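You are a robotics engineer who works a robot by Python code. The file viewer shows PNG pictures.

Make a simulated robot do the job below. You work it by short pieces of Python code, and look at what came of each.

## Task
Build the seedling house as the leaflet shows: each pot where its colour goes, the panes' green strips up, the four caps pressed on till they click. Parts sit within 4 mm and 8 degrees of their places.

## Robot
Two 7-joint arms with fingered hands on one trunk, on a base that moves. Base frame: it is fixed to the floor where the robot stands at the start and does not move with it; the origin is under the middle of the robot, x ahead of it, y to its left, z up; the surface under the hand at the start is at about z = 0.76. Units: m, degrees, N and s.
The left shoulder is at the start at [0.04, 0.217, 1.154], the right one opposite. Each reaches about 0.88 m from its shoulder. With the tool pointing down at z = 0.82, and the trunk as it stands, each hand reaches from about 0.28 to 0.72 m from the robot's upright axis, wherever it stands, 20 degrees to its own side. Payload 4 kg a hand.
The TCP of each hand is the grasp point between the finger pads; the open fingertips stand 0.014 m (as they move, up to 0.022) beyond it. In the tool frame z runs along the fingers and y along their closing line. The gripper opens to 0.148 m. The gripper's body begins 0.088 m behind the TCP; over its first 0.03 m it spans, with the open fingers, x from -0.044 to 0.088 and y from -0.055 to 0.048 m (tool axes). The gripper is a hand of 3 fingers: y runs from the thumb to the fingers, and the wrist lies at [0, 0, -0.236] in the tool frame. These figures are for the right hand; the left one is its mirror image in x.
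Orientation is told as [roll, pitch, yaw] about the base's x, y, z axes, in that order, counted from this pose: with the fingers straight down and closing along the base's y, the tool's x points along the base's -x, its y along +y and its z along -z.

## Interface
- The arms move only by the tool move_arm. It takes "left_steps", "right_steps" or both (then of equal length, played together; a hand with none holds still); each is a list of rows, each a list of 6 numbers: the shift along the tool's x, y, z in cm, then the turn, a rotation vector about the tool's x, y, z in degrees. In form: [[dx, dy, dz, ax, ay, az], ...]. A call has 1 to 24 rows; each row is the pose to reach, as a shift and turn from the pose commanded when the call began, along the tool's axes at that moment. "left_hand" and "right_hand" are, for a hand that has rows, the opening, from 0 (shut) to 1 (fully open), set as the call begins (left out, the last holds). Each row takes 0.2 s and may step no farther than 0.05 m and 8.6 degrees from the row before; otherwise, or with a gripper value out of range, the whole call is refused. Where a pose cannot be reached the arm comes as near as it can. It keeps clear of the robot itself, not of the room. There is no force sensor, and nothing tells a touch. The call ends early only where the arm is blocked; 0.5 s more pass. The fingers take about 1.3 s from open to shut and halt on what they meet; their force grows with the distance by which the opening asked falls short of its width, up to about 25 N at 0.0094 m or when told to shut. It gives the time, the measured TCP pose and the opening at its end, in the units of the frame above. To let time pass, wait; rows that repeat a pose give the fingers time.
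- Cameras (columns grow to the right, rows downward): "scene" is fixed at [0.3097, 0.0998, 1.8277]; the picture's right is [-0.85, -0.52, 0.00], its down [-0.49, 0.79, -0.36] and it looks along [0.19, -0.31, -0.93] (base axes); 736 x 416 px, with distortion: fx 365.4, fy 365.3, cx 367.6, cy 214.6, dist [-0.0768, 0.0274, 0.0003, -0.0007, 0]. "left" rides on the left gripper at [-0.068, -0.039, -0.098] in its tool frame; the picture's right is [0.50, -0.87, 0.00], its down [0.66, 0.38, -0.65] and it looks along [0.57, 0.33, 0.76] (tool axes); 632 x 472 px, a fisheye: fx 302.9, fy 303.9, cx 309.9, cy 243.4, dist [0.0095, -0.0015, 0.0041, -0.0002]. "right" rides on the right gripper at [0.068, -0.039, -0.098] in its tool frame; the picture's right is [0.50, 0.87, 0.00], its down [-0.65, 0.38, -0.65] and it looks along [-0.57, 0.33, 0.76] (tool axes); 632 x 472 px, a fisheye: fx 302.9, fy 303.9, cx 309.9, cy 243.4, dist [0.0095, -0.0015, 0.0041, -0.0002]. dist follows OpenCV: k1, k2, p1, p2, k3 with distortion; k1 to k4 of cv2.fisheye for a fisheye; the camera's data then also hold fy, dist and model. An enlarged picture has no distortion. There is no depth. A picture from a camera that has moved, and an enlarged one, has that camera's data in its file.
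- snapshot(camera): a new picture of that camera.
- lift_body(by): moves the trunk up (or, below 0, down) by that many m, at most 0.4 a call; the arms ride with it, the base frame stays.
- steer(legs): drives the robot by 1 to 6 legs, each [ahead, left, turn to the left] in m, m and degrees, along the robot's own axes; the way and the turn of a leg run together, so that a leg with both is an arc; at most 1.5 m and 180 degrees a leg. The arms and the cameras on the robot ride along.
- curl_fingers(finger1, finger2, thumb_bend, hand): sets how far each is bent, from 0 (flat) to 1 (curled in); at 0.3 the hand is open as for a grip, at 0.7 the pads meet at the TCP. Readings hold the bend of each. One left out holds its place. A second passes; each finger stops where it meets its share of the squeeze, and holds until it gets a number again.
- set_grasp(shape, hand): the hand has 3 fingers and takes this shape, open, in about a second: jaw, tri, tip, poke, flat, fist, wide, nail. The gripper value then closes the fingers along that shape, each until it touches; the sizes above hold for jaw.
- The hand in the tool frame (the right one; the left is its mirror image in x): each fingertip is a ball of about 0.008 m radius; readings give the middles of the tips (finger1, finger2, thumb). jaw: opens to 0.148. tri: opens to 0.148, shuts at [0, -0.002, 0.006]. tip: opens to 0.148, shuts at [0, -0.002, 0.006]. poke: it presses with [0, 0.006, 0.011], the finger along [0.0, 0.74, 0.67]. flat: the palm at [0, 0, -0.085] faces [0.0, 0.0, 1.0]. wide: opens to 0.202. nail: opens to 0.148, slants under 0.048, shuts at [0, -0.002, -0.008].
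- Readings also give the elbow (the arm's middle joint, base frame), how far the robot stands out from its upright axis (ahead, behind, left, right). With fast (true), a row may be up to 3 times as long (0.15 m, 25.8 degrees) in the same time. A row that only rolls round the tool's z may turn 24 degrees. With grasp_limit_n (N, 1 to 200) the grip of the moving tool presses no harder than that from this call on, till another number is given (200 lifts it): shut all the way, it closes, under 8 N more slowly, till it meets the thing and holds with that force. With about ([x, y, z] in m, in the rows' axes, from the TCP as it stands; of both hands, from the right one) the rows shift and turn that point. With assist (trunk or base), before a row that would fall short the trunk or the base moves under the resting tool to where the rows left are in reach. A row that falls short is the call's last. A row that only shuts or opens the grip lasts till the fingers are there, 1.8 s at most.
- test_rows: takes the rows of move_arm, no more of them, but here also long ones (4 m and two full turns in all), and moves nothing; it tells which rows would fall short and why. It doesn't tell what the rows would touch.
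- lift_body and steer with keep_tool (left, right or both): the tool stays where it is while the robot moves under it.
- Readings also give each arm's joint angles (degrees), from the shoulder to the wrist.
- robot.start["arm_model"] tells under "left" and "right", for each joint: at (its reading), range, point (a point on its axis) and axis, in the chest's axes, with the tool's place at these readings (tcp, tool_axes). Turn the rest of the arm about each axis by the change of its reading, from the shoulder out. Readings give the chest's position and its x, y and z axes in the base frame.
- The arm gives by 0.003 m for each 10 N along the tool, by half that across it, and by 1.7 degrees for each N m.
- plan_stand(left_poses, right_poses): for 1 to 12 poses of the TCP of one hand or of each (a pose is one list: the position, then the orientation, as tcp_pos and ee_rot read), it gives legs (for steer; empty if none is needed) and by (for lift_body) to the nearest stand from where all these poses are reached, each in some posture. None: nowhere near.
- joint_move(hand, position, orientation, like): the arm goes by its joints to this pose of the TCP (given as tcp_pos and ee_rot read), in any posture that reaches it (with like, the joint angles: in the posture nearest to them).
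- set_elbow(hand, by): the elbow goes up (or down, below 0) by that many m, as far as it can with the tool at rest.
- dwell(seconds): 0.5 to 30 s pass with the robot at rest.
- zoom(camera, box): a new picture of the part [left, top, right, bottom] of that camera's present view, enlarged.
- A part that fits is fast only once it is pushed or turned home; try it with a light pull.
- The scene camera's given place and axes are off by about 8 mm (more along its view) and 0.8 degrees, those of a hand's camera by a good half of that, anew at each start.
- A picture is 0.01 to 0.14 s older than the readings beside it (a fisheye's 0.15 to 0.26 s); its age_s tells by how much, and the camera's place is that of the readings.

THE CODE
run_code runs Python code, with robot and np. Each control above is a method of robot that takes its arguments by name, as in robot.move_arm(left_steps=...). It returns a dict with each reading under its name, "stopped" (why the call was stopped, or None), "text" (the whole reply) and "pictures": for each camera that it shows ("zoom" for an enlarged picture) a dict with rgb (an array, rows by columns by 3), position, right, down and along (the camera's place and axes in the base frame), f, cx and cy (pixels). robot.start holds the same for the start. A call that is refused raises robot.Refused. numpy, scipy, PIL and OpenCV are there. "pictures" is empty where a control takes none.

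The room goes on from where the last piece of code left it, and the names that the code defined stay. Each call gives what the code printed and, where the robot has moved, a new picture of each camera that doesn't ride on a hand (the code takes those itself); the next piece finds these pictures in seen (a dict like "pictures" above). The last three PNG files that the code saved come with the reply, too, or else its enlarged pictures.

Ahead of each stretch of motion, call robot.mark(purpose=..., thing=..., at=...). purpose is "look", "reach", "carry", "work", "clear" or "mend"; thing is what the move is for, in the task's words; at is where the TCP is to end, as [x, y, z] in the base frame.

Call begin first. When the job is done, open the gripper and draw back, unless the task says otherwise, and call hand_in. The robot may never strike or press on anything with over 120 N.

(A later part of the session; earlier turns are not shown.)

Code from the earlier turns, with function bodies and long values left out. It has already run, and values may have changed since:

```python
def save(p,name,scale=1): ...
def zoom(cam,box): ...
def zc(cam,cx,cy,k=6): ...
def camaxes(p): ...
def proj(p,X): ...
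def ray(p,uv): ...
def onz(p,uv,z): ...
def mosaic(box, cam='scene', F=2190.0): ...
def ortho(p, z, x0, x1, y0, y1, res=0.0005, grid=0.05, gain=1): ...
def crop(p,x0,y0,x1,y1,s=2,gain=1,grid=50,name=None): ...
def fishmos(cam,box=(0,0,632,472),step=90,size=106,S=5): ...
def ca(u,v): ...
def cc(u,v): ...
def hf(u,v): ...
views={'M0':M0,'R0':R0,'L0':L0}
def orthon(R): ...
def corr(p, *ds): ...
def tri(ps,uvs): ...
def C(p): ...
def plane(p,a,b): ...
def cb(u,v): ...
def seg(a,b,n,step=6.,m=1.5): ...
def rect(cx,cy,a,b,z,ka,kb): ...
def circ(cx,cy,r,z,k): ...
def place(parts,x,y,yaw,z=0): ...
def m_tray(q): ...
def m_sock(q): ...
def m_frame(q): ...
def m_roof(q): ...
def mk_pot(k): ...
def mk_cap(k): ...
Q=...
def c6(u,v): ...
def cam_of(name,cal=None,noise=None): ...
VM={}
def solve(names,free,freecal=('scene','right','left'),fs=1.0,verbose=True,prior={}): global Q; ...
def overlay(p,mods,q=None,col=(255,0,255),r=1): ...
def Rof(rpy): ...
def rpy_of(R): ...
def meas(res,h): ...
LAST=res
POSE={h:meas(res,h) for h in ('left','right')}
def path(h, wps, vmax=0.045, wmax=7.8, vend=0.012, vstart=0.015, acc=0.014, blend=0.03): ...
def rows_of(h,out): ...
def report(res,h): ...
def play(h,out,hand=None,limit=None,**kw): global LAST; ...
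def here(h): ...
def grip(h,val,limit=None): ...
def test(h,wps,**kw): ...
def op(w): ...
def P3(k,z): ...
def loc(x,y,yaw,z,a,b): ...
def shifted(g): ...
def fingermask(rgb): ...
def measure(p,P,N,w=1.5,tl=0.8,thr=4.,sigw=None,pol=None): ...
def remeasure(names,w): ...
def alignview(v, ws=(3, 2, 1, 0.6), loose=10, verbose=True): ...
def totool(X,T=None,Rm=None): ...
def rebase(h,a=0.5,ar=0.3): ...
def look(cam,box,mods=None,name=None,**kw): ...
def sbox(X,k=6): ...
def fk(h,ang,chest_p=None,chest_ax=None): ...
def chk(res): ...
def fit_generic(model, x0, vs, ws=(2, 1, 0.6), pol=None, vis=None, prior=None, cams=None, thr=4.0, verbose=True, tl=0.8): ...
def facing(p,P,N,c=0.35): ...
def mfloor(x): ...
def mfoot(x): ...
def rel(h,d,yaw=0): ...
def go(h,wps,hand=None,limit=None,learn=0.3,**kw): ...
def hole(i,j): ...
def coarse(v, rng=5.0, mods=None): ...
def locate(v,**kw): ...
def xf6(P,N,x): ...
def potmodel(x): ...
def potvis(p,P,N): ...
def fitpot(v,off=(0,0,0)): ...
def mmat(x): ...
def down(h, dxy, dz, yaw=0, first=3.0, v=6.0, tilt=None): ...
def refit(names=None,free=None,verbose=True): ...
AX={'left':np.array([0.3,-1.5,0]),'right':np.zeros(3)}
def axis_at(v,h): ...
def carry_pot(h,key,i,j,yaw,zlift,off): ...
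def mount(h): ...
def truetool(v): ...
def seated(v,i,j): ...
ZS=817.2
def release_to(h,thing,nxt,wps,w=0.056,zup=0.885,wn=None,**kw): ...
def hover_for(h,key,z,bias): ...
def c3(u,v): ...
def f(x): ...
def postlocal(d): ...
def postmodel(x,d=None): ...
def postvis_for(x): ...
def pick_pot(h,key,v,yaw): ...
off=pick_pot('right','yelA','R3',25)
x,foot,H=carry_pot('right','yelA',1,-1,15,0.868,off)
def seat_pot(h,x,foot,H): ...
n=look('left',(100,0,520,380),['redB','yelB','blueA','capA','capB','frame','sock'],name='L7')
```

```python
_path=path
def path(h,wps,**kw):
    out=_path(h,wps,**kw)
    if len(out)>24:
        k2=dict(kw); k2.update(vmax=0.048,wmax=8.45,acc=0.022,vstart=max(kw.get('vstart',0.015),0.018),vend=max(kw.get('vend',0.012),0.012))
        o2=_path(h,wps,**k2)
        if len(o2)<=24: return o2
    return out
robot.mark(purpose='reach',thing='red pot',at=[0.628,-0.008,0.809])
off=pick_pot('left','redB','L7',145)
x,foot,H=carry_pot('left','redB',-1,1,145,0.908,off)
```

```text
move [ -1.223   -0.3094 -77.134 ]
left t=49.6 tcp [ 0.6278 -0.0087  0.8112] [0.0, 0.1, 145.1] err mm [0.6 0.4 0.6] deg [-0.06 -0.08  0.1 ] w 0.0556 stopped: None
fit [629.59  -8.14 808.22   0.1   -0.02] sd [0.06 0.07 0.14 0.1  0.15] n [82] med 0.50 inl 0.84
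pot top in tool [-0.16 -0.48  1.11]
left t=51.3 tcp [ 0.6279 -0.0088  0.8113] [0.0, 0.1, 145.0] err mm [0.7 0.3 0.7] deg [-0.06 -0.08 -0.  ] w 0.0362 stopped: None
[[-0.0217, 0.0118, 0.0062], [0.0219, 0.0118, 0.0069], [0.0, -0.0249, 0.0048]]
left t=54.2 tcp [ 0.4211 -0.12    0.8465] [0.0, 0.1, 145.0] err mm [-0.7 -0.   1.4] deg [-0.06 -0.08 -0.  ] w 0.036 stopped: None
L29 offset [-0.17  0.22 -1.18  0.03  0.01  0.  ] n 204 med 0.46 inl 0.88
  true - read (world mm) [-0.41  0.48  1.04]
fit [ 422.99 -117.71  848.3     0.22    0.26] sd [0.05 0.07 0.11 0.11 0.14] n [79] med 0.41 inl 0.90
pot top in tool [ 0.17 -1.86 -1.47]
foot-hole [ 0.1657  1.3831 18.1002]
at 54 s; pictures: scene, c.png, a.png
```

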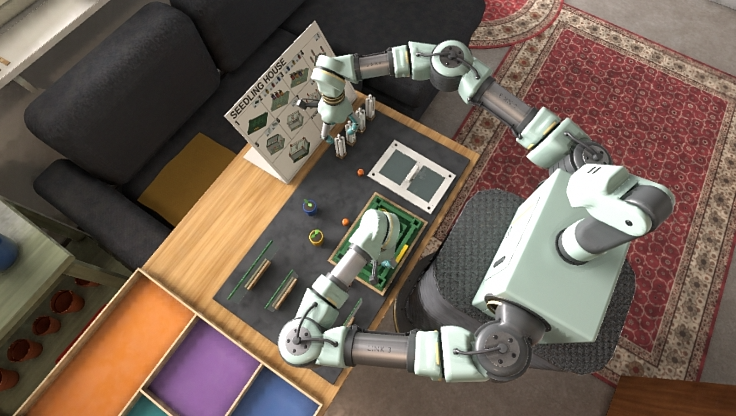

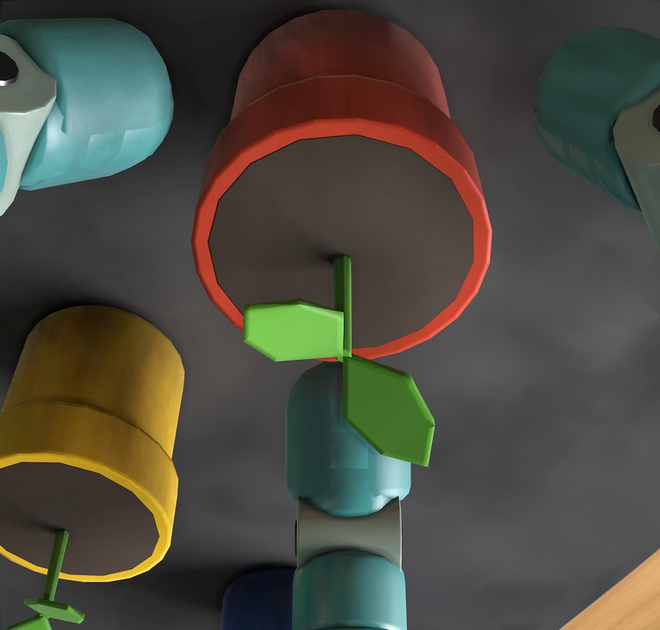

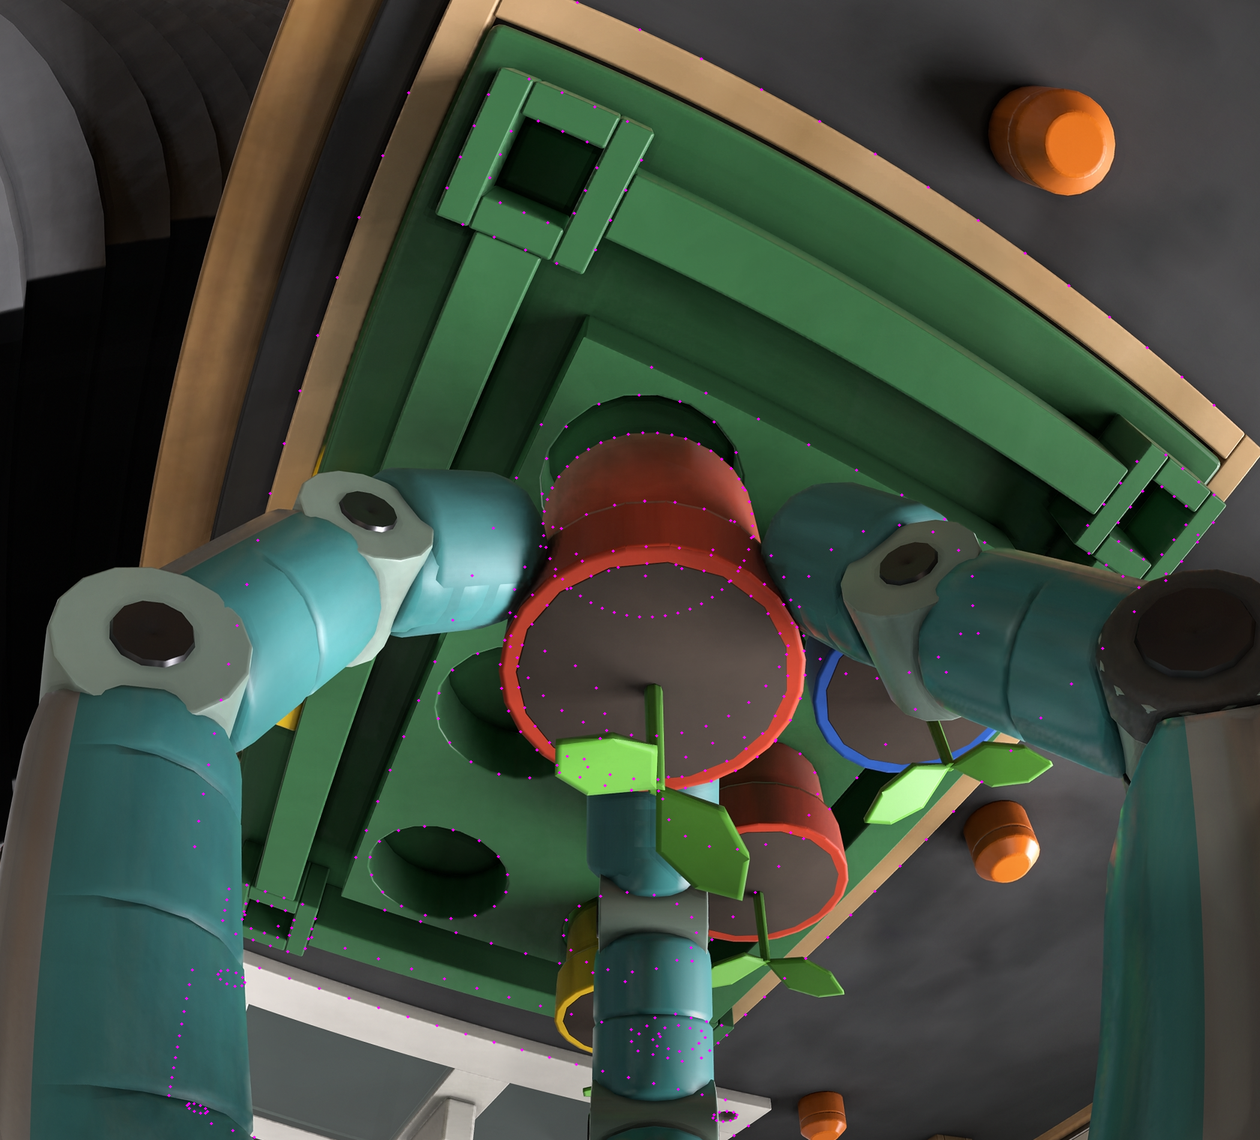

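```python
e=seat_pot('left',x,foot,H)
assert abs(e[2])<3 and np.hypot(*e[:2])<2.5
release_to('left','red pot','yellow pot',[(hover_for('left','yelB',0.872,(0,0)),142)],zup=0.895)
n=look('left',(100,0,520,380),['yelB','blueA','capA','capB','frame','sock','roof']); locate(n); nv=n
save(overlay(cam_of(n),VM[n],r=3),'a.png',0.5)
```

```text
left t=55.6 tcp [ 0.4208 -0.1218  0.8177] [-0.1, 0.1, 145.0] err mm [-0.8 -0.4  3.7] deg [ 0.02 -0.14  0.  ] w 0.0362 stopped: None
L30 offset [ 0.25  2.77 -2.1   0.09 -0.02 -0.09] n 105 med 0.54 inl 0.82
  true - read (world mm) [ 0.53 -0.55  3.4 ]
fit [ 423.34 -119.69  820.69] sd [0.06 0.09 0.14] n [57] med 0.52 inl 0.93
rim - seat [ 0.7014 -0.7517  3.4906]
Traceback (most recent call last):
  File "code47", line 3, in <module>
    assert abs(e[2])<3 and np.hypot(*e[:2])<2.5
           ^^^^^^^^^^^^^^^^^^^^^^^^^^^^^^^^^^^^
AssertionError
at 56 s; pictures: scene, b.png
```

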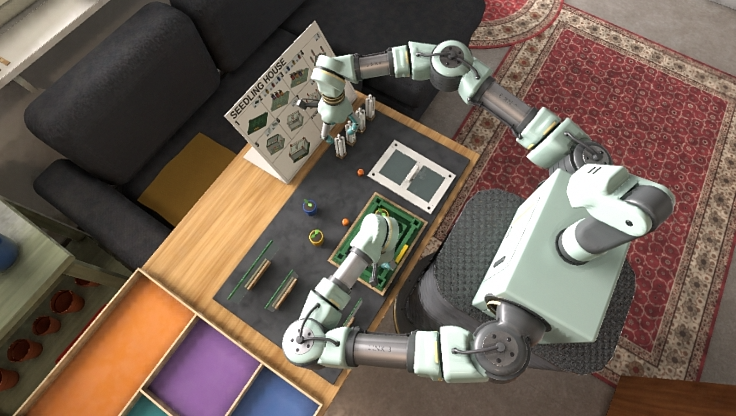

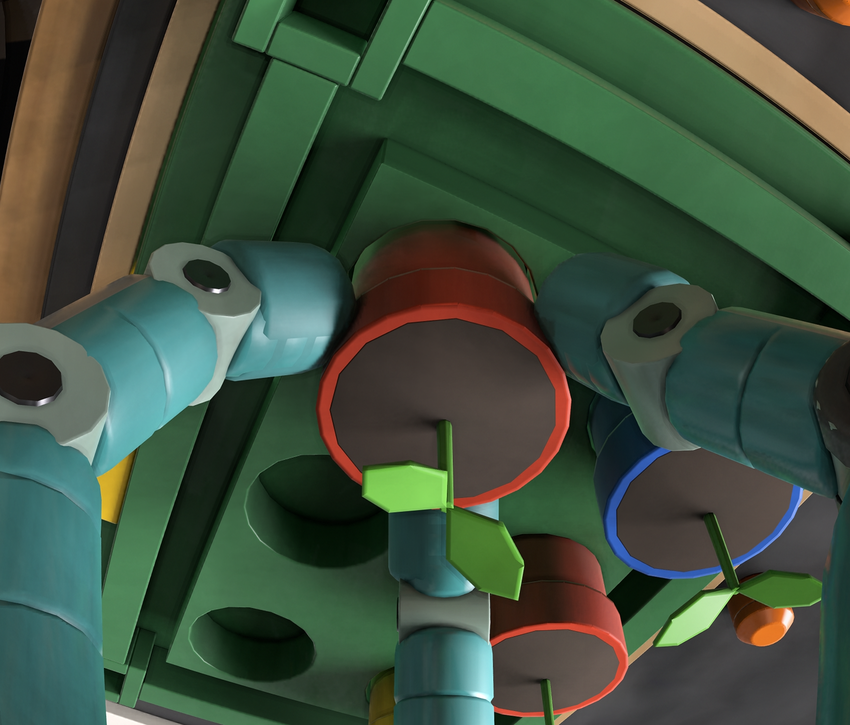

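```python
print(seated(['L30'],1,1),seated(['L30'],1,0),seated(['L29'],1,0),seated(['L29'],1,1),seated(['R25','R26'],1,0),seated(['R25'],1,1))
print(LAST['text'])
H=hole(-1,1)*1000
im=overlay(cam_of('L30'),VM['L30']+[potmodel([H[0]+.7,H[1]-.7,820.7,0,0])[0]],r=2)
save(np.clip(im[300:1100,500:1300]*1.5,0,255).astype(np.uint8),'a.png',1.5)
```

```text
fit [ 478.55 -120.24  816.98] sd [0.23 0.19 0.23] n [44] med 0.49 inl 0.77
fit [ 478.35 -178.89  817.01] sd [0.3  0.33 0.28] n [47] med 0.41 inl 0.91
fit [ 478.2  -178.77  817.17] sd [0.33 0.37 0.38] n [42] med 0.49 inl 0.98
fit [ 480.15 -121.72  814.78] sd [0.54 0.55 0.78] n [30] med 0.94 inl 0.73
fit [ 478.25 -178.85  817.26] sd [0.07 0.14 0.12] n [55, 64] med 0.54 inl 0.86
fit [ 478.42 -120.01  817.11] sd [0.18 0.44 0.32] n [48] med 0.35 inl 0.94
[  0.1342  -0.298  816.9831] [  1.0092   0.7778 817.0082] [  0.8599   0.902  817.1682] [  1.7324  -1.7802 814.7845] [  0.9031   0.8251 817.2601] [  0.0021  -0.0738 817.107 ]
time_s: 55.6
left_tcp_pos: [0.4208, -0.1218, 0.8177]
left_ee_rot: [-0.1, 0.1, 145.0]
left_width: 0.0362
left_shape: jaw
left_bend: [0.61, 0.61, 0.6]
left_fingertips: [[-0.0217, 0.0118, 0.0062], [0.0219, 0.0118, 0.0069], [0.0, -0.0249, 0.0048]]
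left_joint angles: [73.3, 32.1, -90.2, 127.7, -144.0, 112.7, 113.3]
left_elbow: [0.4116, 0.1448, 1.0572]
right_tcp_pos: [0.7095, -0.3736, 0.9173]
right_ee_rot: [-0.2, 0.1, 178.8]
right_width: 0.057
right_shape: jaw
right_bend: [0.55, 0.55, 0.55]
right_fingertips: [[0.0315, 0.0175, 0.0061], [-0.0314, 0.0182, 0.0044], [0.0003, -0.0359, 0.0064]]
right_joint angles: [96.9, 15.4, -107.1, 52.8, -104.3, 97.4, -83.0]
right_elbow: [0.4622, -0.5297, 1.1832]
left joints allow a turn about the tool's z of: [320.0, -80.0]
trunk travel left (down, up): [-0.32, 0.185]
robot x, y, heading: [0.0645, -0.2444, 0.4]
stands out: [0.741, 0.276, 0.461, 0.346]
chest position: [0.0686, -0.2267, 1.1515]
chest axes: [[1.0, 0.0032, -0.0049], [-0.0033, 0.9999, -0.0145], [0.0048, 0.0145, 0.9999]]
at 56 s; pictures: a.png
```

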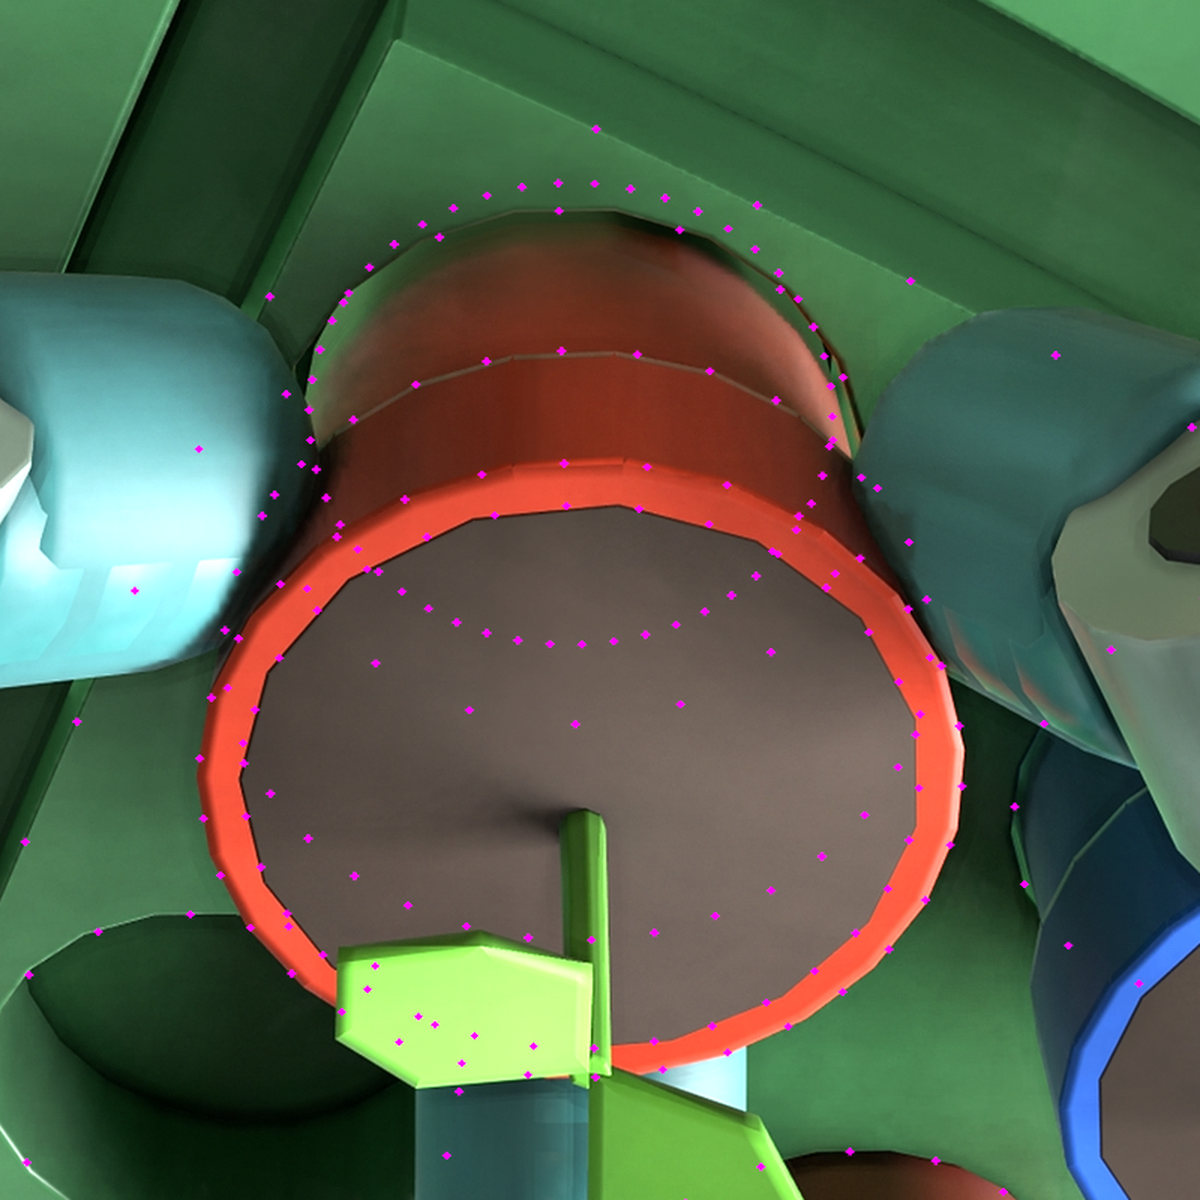

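```python
o=rel('left',[-0.5,0.5,-3]); play('left',np.array([o]*3),hand=op(0.056))
p0=here('left')[:3]
robot.mark(purpose='reach',thing='yellow pot',at=[0.6085,-0.085,0.809])
go('left',[([p0[0],p0[1],0.895],145),(hover_for('left','yelB',0.872,(0,0)),142)],blend=0.035,vstart=0.012,learn=0)
n=look('left',(100,0,520,380),['yelB','blueA','capA','capB','frame','sock','roof']); locate(n); nv=n
save(overlay(cam_of(n),VM[n],r=3),'a.png',0.5)
s=look('scene',sbox(hole(-1,0),6)); 
for ij in ((1,1),(1,0),(1,-1),(-1,1)): print(ij,seated([s],*ij))
save(views[s],'b.png',1.5)
```

```text
left t=56.8 tcp [ 0.4206 -0.1204  0.8105] [-0.1, 0.0, 145.0] err mm [-0.5  0.5 -0.5] deg [ 0.08 -0.06 -0.  ] w 0.0549 stopped: None
left t=59.1 tcp [ 0.6068 -0.0846  0.8725] [0.0, -0.2, 142.2] err mm [-1.7  0.2  0.5] deg [0.12 0.16 0.2 ] w 0.0555 stopped: None
L31 offset [-3.81 -0.88  0.03  0.13 -0.09 -0.22] n 183 med 0.39 inl 0.78
  true - read (world mm) [-3.77 -0.84 -0.6 ]
fit [ 478.39 -120.35  815.57] sd [0.61 0.75 3.34] n [61] med 0.56 inl 0.97
(1, 1) [ -0.0242  -0.4118 815.5725]
fit [ 478.27 -179.06  816.  ] sd [0.51 0.83 2.91] n [64] med 0.49 inl 0.95
(1, 0) [  0.9294   0.6151 816.0006]
fit [ 477.08 -240.52  815.52] sd [0.48 1.01 2.95] n [52] med 0.35 inl 0.96
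(1, -1) [  0.809   -1.112  815.5214]
fit [ 422.3  -119.36  816.25] sd [0.35 0.66 2.89] n [63] med 0.47 inl 0.94
(-1, 1) [ -0.3397  -0.4249 816.2455]
at 59 s; pictures: scene, a.png, b.png
```

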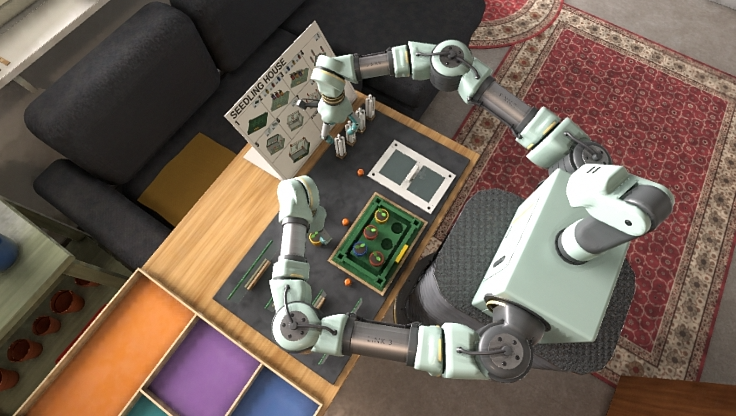

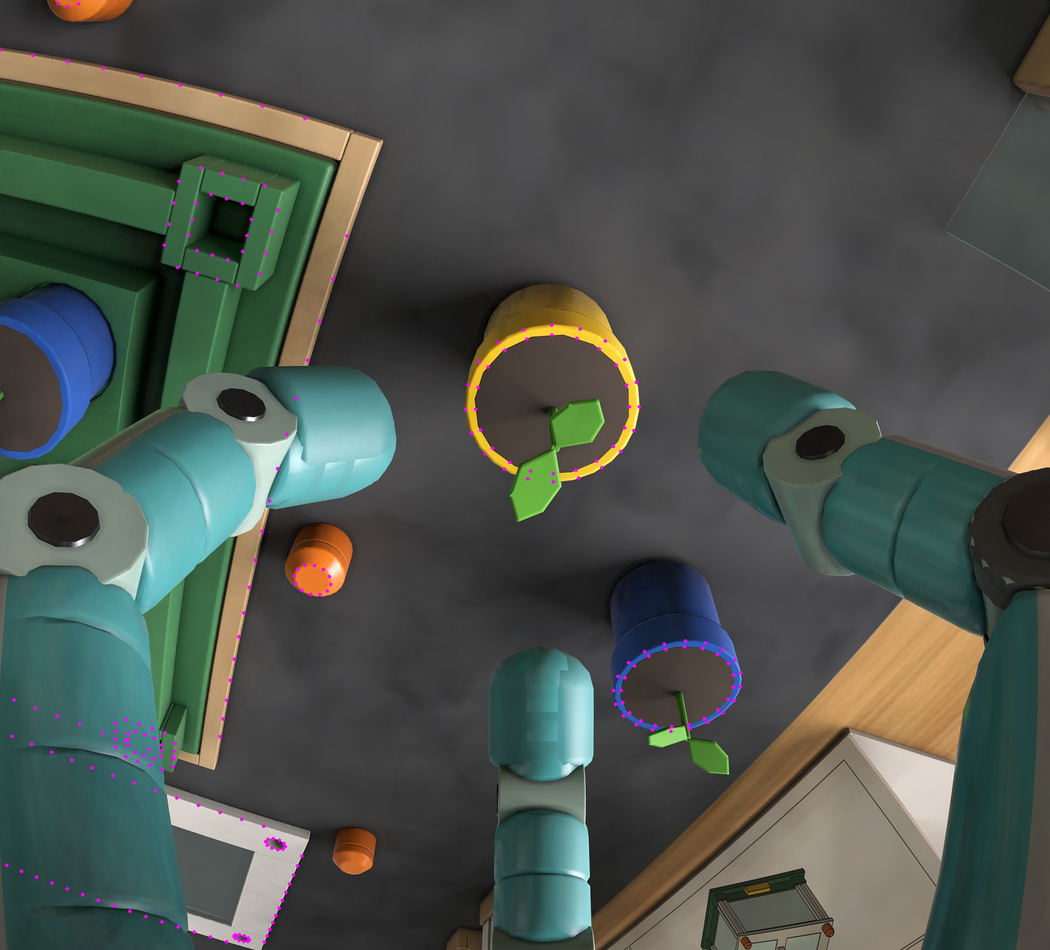

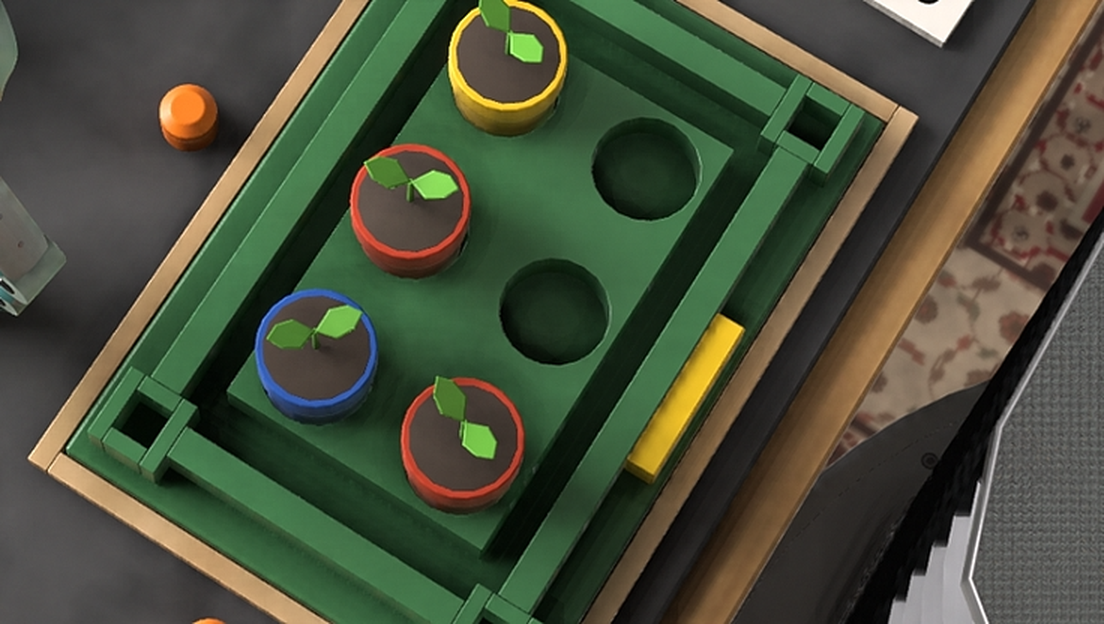

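```python
off=pick_pot('left','yelB',nv,142)
x,foot,H=carry_pot('left','yelB',-1,0,142,0.912,off)
print(seated([list(views)[-1]],-1,1))
```

```text
move [  3.877   -1.1887 -63.5609]
left t=60.3 tcp [ 0.6101 -0.0855  0.8088] [-0.1, -0.1, 142.2] err mm [-2.3  0.5  0.4] deg [0.14 0.02 0.2 ] w 0.0555 stopped: None
fit [608.09 -85.14 807.06   0.13   0.02] sd [0.05 0.07 0.11 0.11 0.15] n [82] med 0.52 inl 0.93
pot top in tool [-2.42  1.17  0.96]
Traceback (most recent call last):
  File "code50", line 2, in <module>
    off=pick_pot('left','yelB',nv,142)
  File "code43", line 8, in pick_pot
    if np.hypot(*off[:2])>3.5: raise RuntimeError('pot off centre %s'%off)
                               ^^^^^^^^^^^^^^^^^^^^^^^^^^^^^^^^^^^^^^^^^^^
RuntimeError: pot off centre [-2.6681  2.7711  0.9605]
at 60 s; pictures: scene, c.png
```

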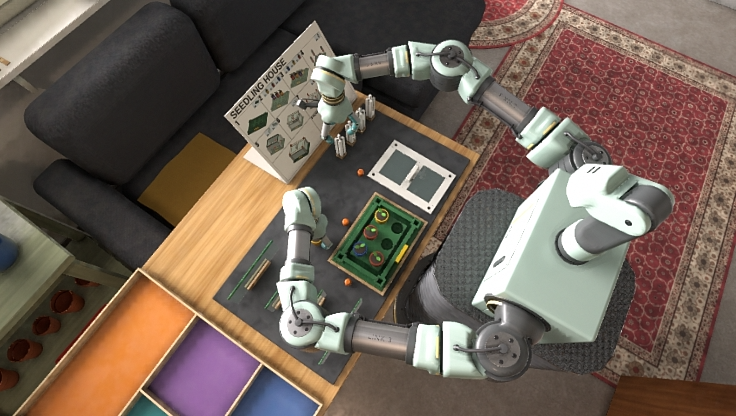

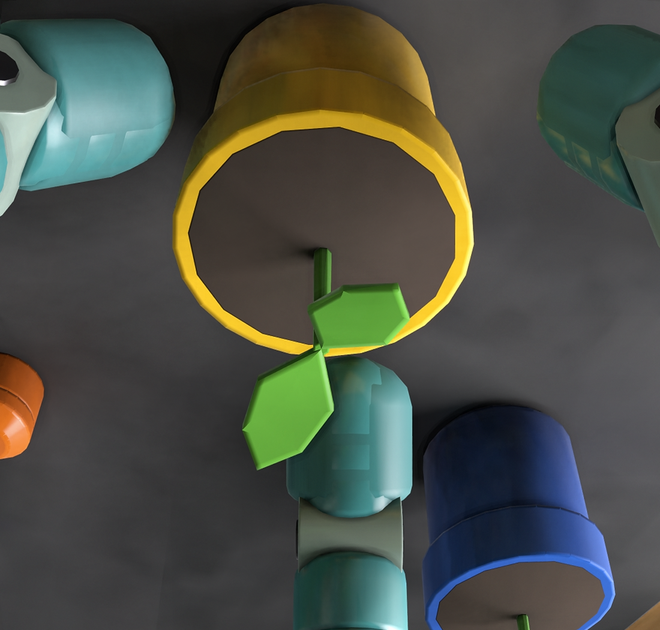

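```python
LAST=robot.dwell(seconds=0.5); report(LAST,'left')
n=look('left',(200,140,420,350),name='tmp'); x,_=fitpot('tmp'); T,R=truetool('tmp'); print(T); del views['tmp']
```

```text
left t=60.8 tcp [ 0.61   -0.0855  0.8088] [-0.1, -0.1, 142.2] err mm [-2.4  0.5  0.4] deg [0.14 0.02 0.2 ] w 0.0555 stopped: None
fit [608.21 -84.96 809.35   0.11   0.14] sd [0.05 0.07 0.12 0.1  0.16] n [82] med 0.57 inl 0.93
pot top in tool [-2.37  0.86 -1.4 ]
[ 0.6106 -0.0857  0.8079]
at 61 s; pictures: scene, 679_zoom.png, 680_zoom.png, 681_zoom.png
```

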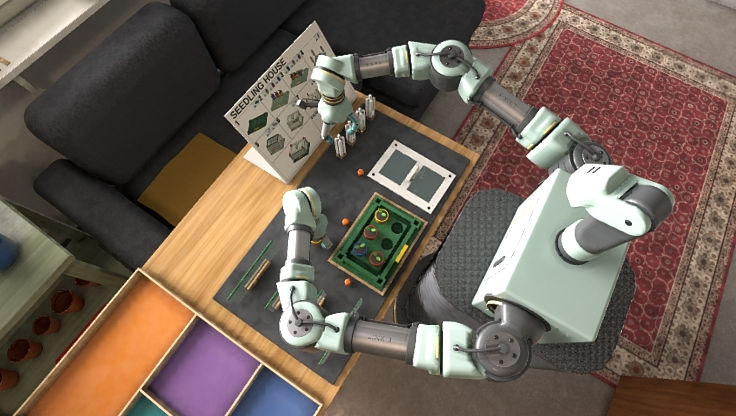

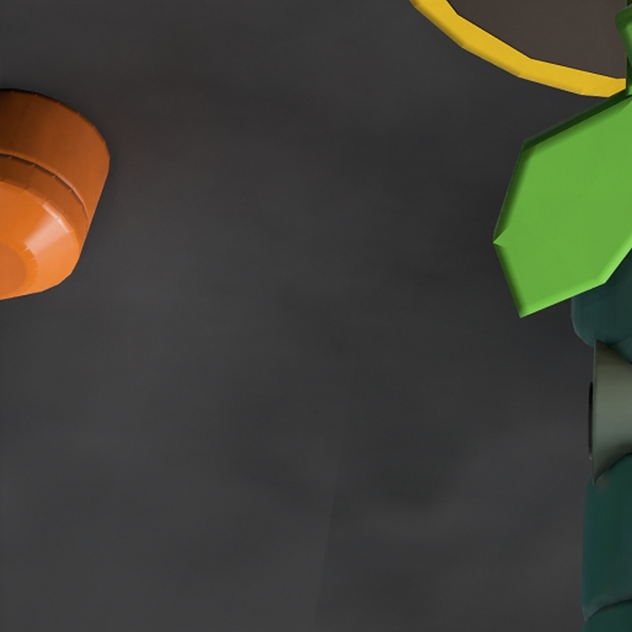

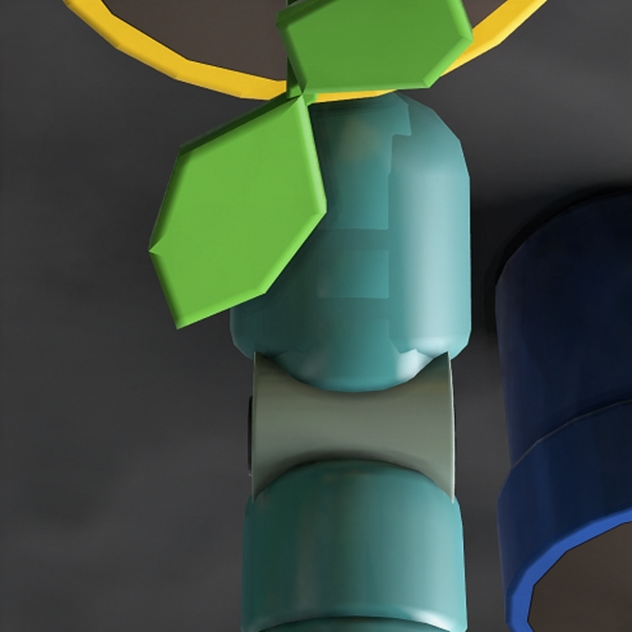

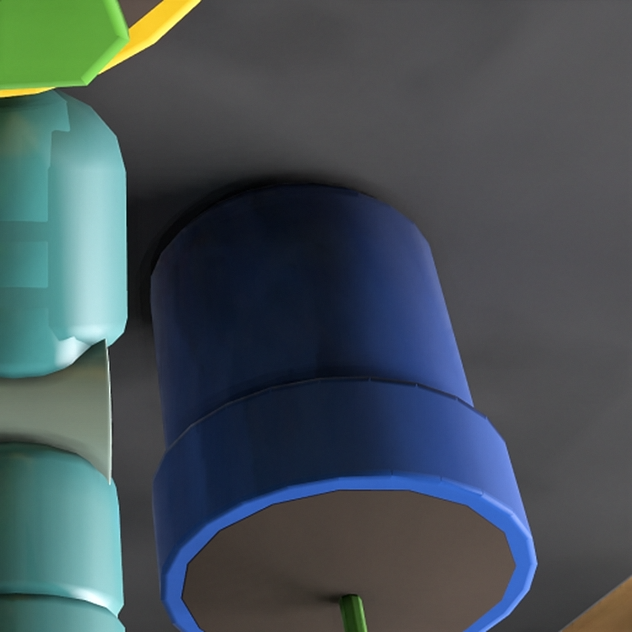

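```python
STALE=['R1','L1','L2','L3','L4','L5','R2','R20','R3','R25','R26','L29','L30','L31']
SETTLED=[True]
_play=play
def play(*a,**k):
    SETTLED[0]=False; return _play(*a,**k)
_look=look
def look(cam,*a,**k):
    global LAST
    if not SETTLED[0] and cam!='scene':
        LAST=robot.dwell(seconds=0.5); SETTLED[0]=True
    return _look(cam,*a,**k)
d=POSE['left'][1]@np.array([-2.6,2.46,0]); o=rel('left',d); print(d)
play('left',np.array([o]*4),hand=0.0,limit=10); print(LAST['left_fingertips'])
x,foot,H=carry_pot('left','yelB',-1,0,142,0.912,(0.25,-1.6,-1.4))
print(seated([list(views)[-1]],-1,1))
```

```text
[-3.5634 -0.3378  0.    ]
left t=62.1 tcp [ 0.6097 -0.0863  0.8096] [-0.1, -0.1, 142.2] err mm [0.9 0.1 1.2] deg [0.14 0.02 0.2 ] w 0.0351 stopped: None
[[-0.0233, 0.013, 0.0059], [0.0225, 0.013, 0.0053], [0.0002, -0.0245, 0.0061]]
left t=65.0 tcp [ 0.4218 -0.1803  0.8432] [0.2, -0.1, 141.8] err mm [-0.1 -0.1  0.3] deg [-0.1  0.2 -0.2] w 0.036 stopped: None
L35 offset [-0.75 -0.39  1.53 -0.03 -0.03  0.12] n 190 med 0.51 inl 0.85
  true - read (world mm) [-0.44 -0.93 -1.42]
fit [ 421.57 -178.91  843.62    0.23   -0.1 ] sd [0.05 0.08 0.12 0.12 0.14] n [78] med 0.49 inl 0.97
pot top in tool [-0.18 -0.51 -2.8 ]
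foot-hole [ 0.0744 -0.0736 13.4216]
fit [ 422.29 -119.34  817.4 ] sd [0.05 0.03 0.15] n [59] med 0.54 inl 0.90
[ -0.3491  -0.4048 817.3974]
at 66 s; pictures: scene, a.png
```

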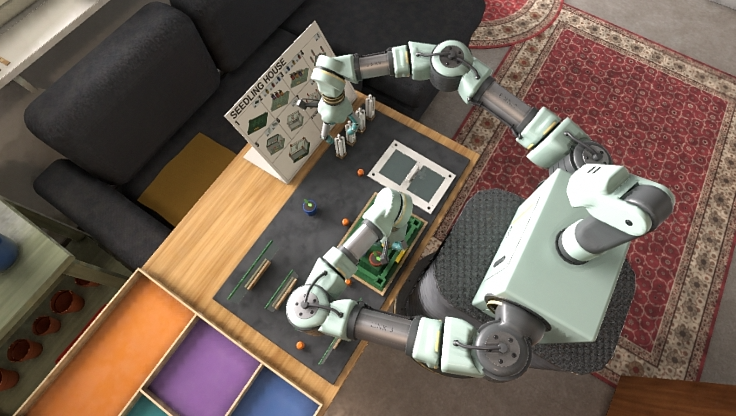

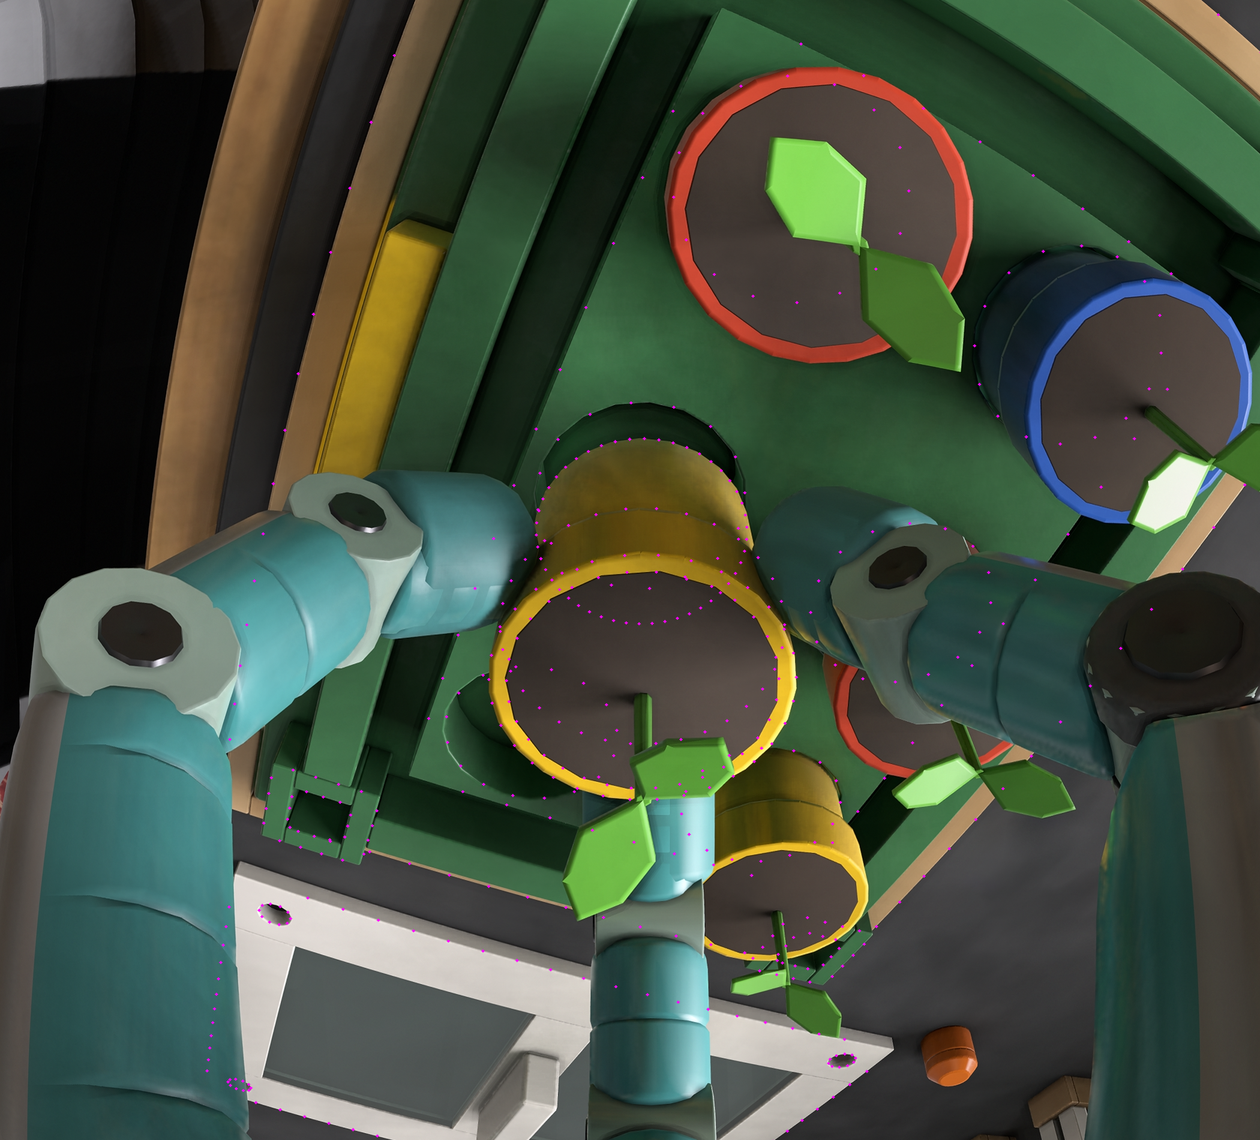

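```python
e=seat_pot('left',x,foot,H)
assert abs(e[2])<3 and np.hypot(*e[:2])<2.5
release_to('left','yellow pot','blue pot',[(hover_for('left','blueA',0.875,(0,0)),142)],zup=0.897,w=0.054)
n=look('left',(100,0,520,380),['blueA','capA','capD','frame','sock','roof']); locate(n); nv=n
save(overlay(cam_of(n),VM[n],r=3),'a.png',0.5)
```

```text
left t=66.9 tcp [ 0.4211 -0.18    0.8168] [0.2, -0.1, 141.8] err mm [-0.7  0.1  0.3] deg [-0.1  0.2 -0.2] w 0.036 stopped: None
L36 offset [ 0.05  0.62  0.96  0.12  0.17 -0.08] n 91 med 0.53 inl 0.85
  true - read (world mm) [ 0.45 -1.   -0.32]
fit [ 420.95 -178.83  818.19] sd [0.06 0.1  0.14] n [56] med 0.62 inl 1.00
rim - seat [-0.6188 -0.1641  0.986 ]
left t=69.5 tcp [ 0.4209 -0.1791  0.8154] [0.2, -0.1, 141.8] err mm [-0.9  1.  -1.1] deg [-0.1  0.2 -0.2] w 0.0543 stopped: None
left t=72.0 tcp [ 0.6815 -0.1529  0.8745] [0.3, -0.2, 141.8] err mm [ 1.3  1.2 -0.5] deg [-0.11  0.34 -0.2 ] w 0.0544 stopped: None
L37 offset [-1.41 -0.43  0.54  0.07  0.08 -0.06] n 71 med 0.46 inl 0.79
  true - read (world mm) [-1.3  -0.54 -0.68]
at 73 s; pictures: scene, b.png, a.png
```

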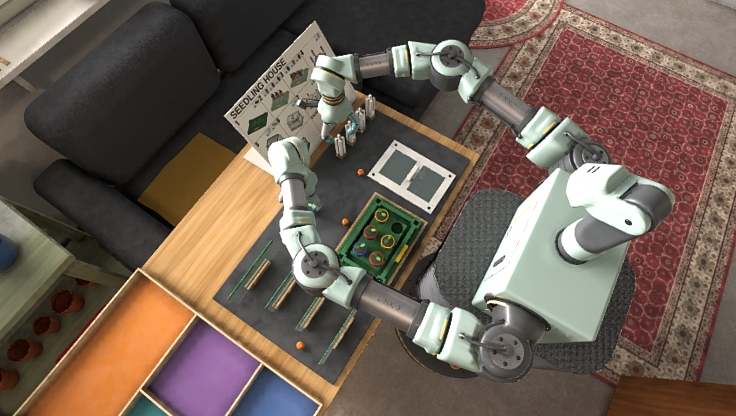

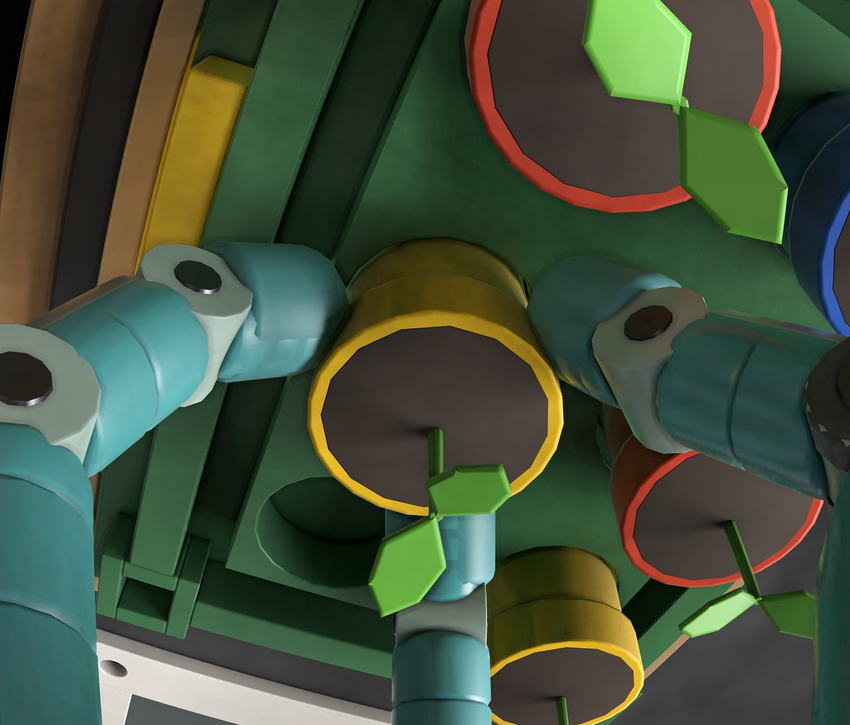

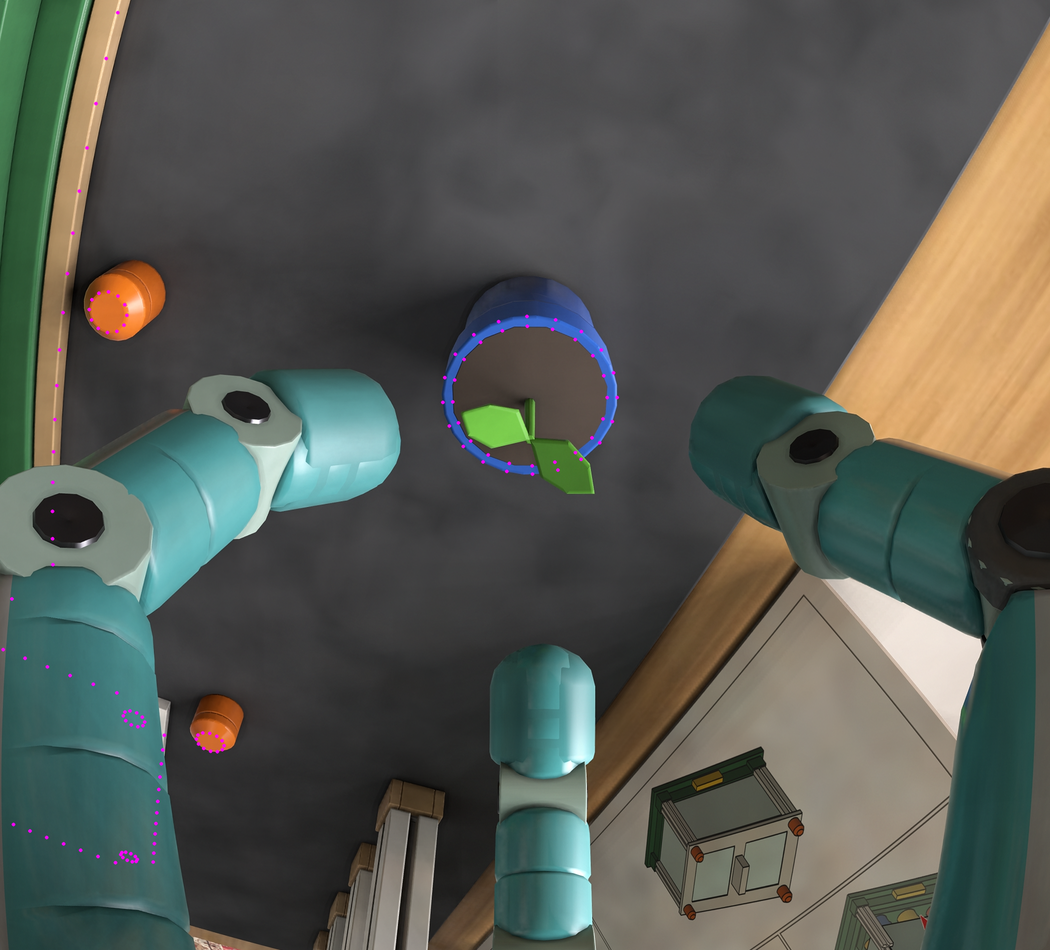

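```python
def pick_pot(h,key,v,yaw):
    d=P3(key,'pz')*1000-[0,0,1.0]-axis_at(v,h); print('move',d)
    o=rel(h,d); o1=o.copy(); o1[2]+=0.04
    go(h,[(o1[:3],yaw),(o[:3],yaw)],blend=0.01,vend=0.008,vstart=0.012,learn=0)
    n=_look(h,(200,140,420,350),name='tmp'); x,_=fitpot('tmp'); save(views[n],'c.png',0.6)
    T,R=truetool('tmp'); off=(x[:3]-T*1000)@R-AX[h]; del views['tmp']
    if np.hypot(*off[:2])>3.5: raise RuntimeError('pot off centre %s'%off)
    play(h,np.array([here(h)]*3),hand=0.0,limit=10); print(LAST[h+'_fingertips'])
    return off+AX[h]
off=pick_pot('left','blueA',nv,142)
x,foot,H=carry_pot('left','blueA',-1,-1,142,0.912,(0.25,-1.6,-1.4))
print(seated([list(views)[-1]],-1,0))
```

```text
move [ -1.552   -1.5332 -63.8233]
left t=73.8 tcp [ 0.6804 -0.1558  0.8108] [0.2, -0.2, 141.8] err mm [ 1.7 -0.2 -0.4] deg [-0.03  0.28 -0.2 ] w 0.0544 stopped: None
fit [ 680.75 -153.9   806.47    0.1     0.03] sd [0.05 0.07 0.12 0.1  0.13] n [75] med 0.30 inl 0.84
pot top in tool [ 0.02 -1.78  2.35]
left t=75.6 tcp [ 0.6805 -0.1561  0.8109] [0.2, -0.1, 141.8] err mm [ 1.8 -0.5 -0.3] deg [-0.1  0.2 -0.2] w 0.0377 stopped: None
[[-0.0223, 0.0119, 0.0057], [0.0208, 0.0117, 0.0047], [-0.0008, -0.0255, 0.0049]]
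left t=78.7 tcp [ 0.4193 -0.2386  0.8447] [0.2, -0.2, 141.8] err mm [ 0.4  1.3 -1. ] deg [-0.03  0.28 -0.2 ] w 0.0376 stopped: None
L39 offset [ 0.83 -0.51  0.48  0.1   0.05 -0.05] n 165 med 0.41 inl 0.89
  true - read (world mm) [ 0.74  0.38 -0.7 ]
fit [ 420.64 -236.16  844.95    0.06   -0.04] sd [0.05 0.09 0.16 0.23 0.28] n [68] med 0.32 inl 0.85
pot top in tool [ 0.16 -2.58 -0.83]
foot-hole [ 0.1768  2.2914 14.7461]
fit [ 420.65 -178.96  817.63] sd [0.07 0.04 0.18] n [60] med 0.75 inl 0.88
[ -0.9135  -0.2919 817.6337]
at 79 s; pictures: scene, c.png, a.png
```

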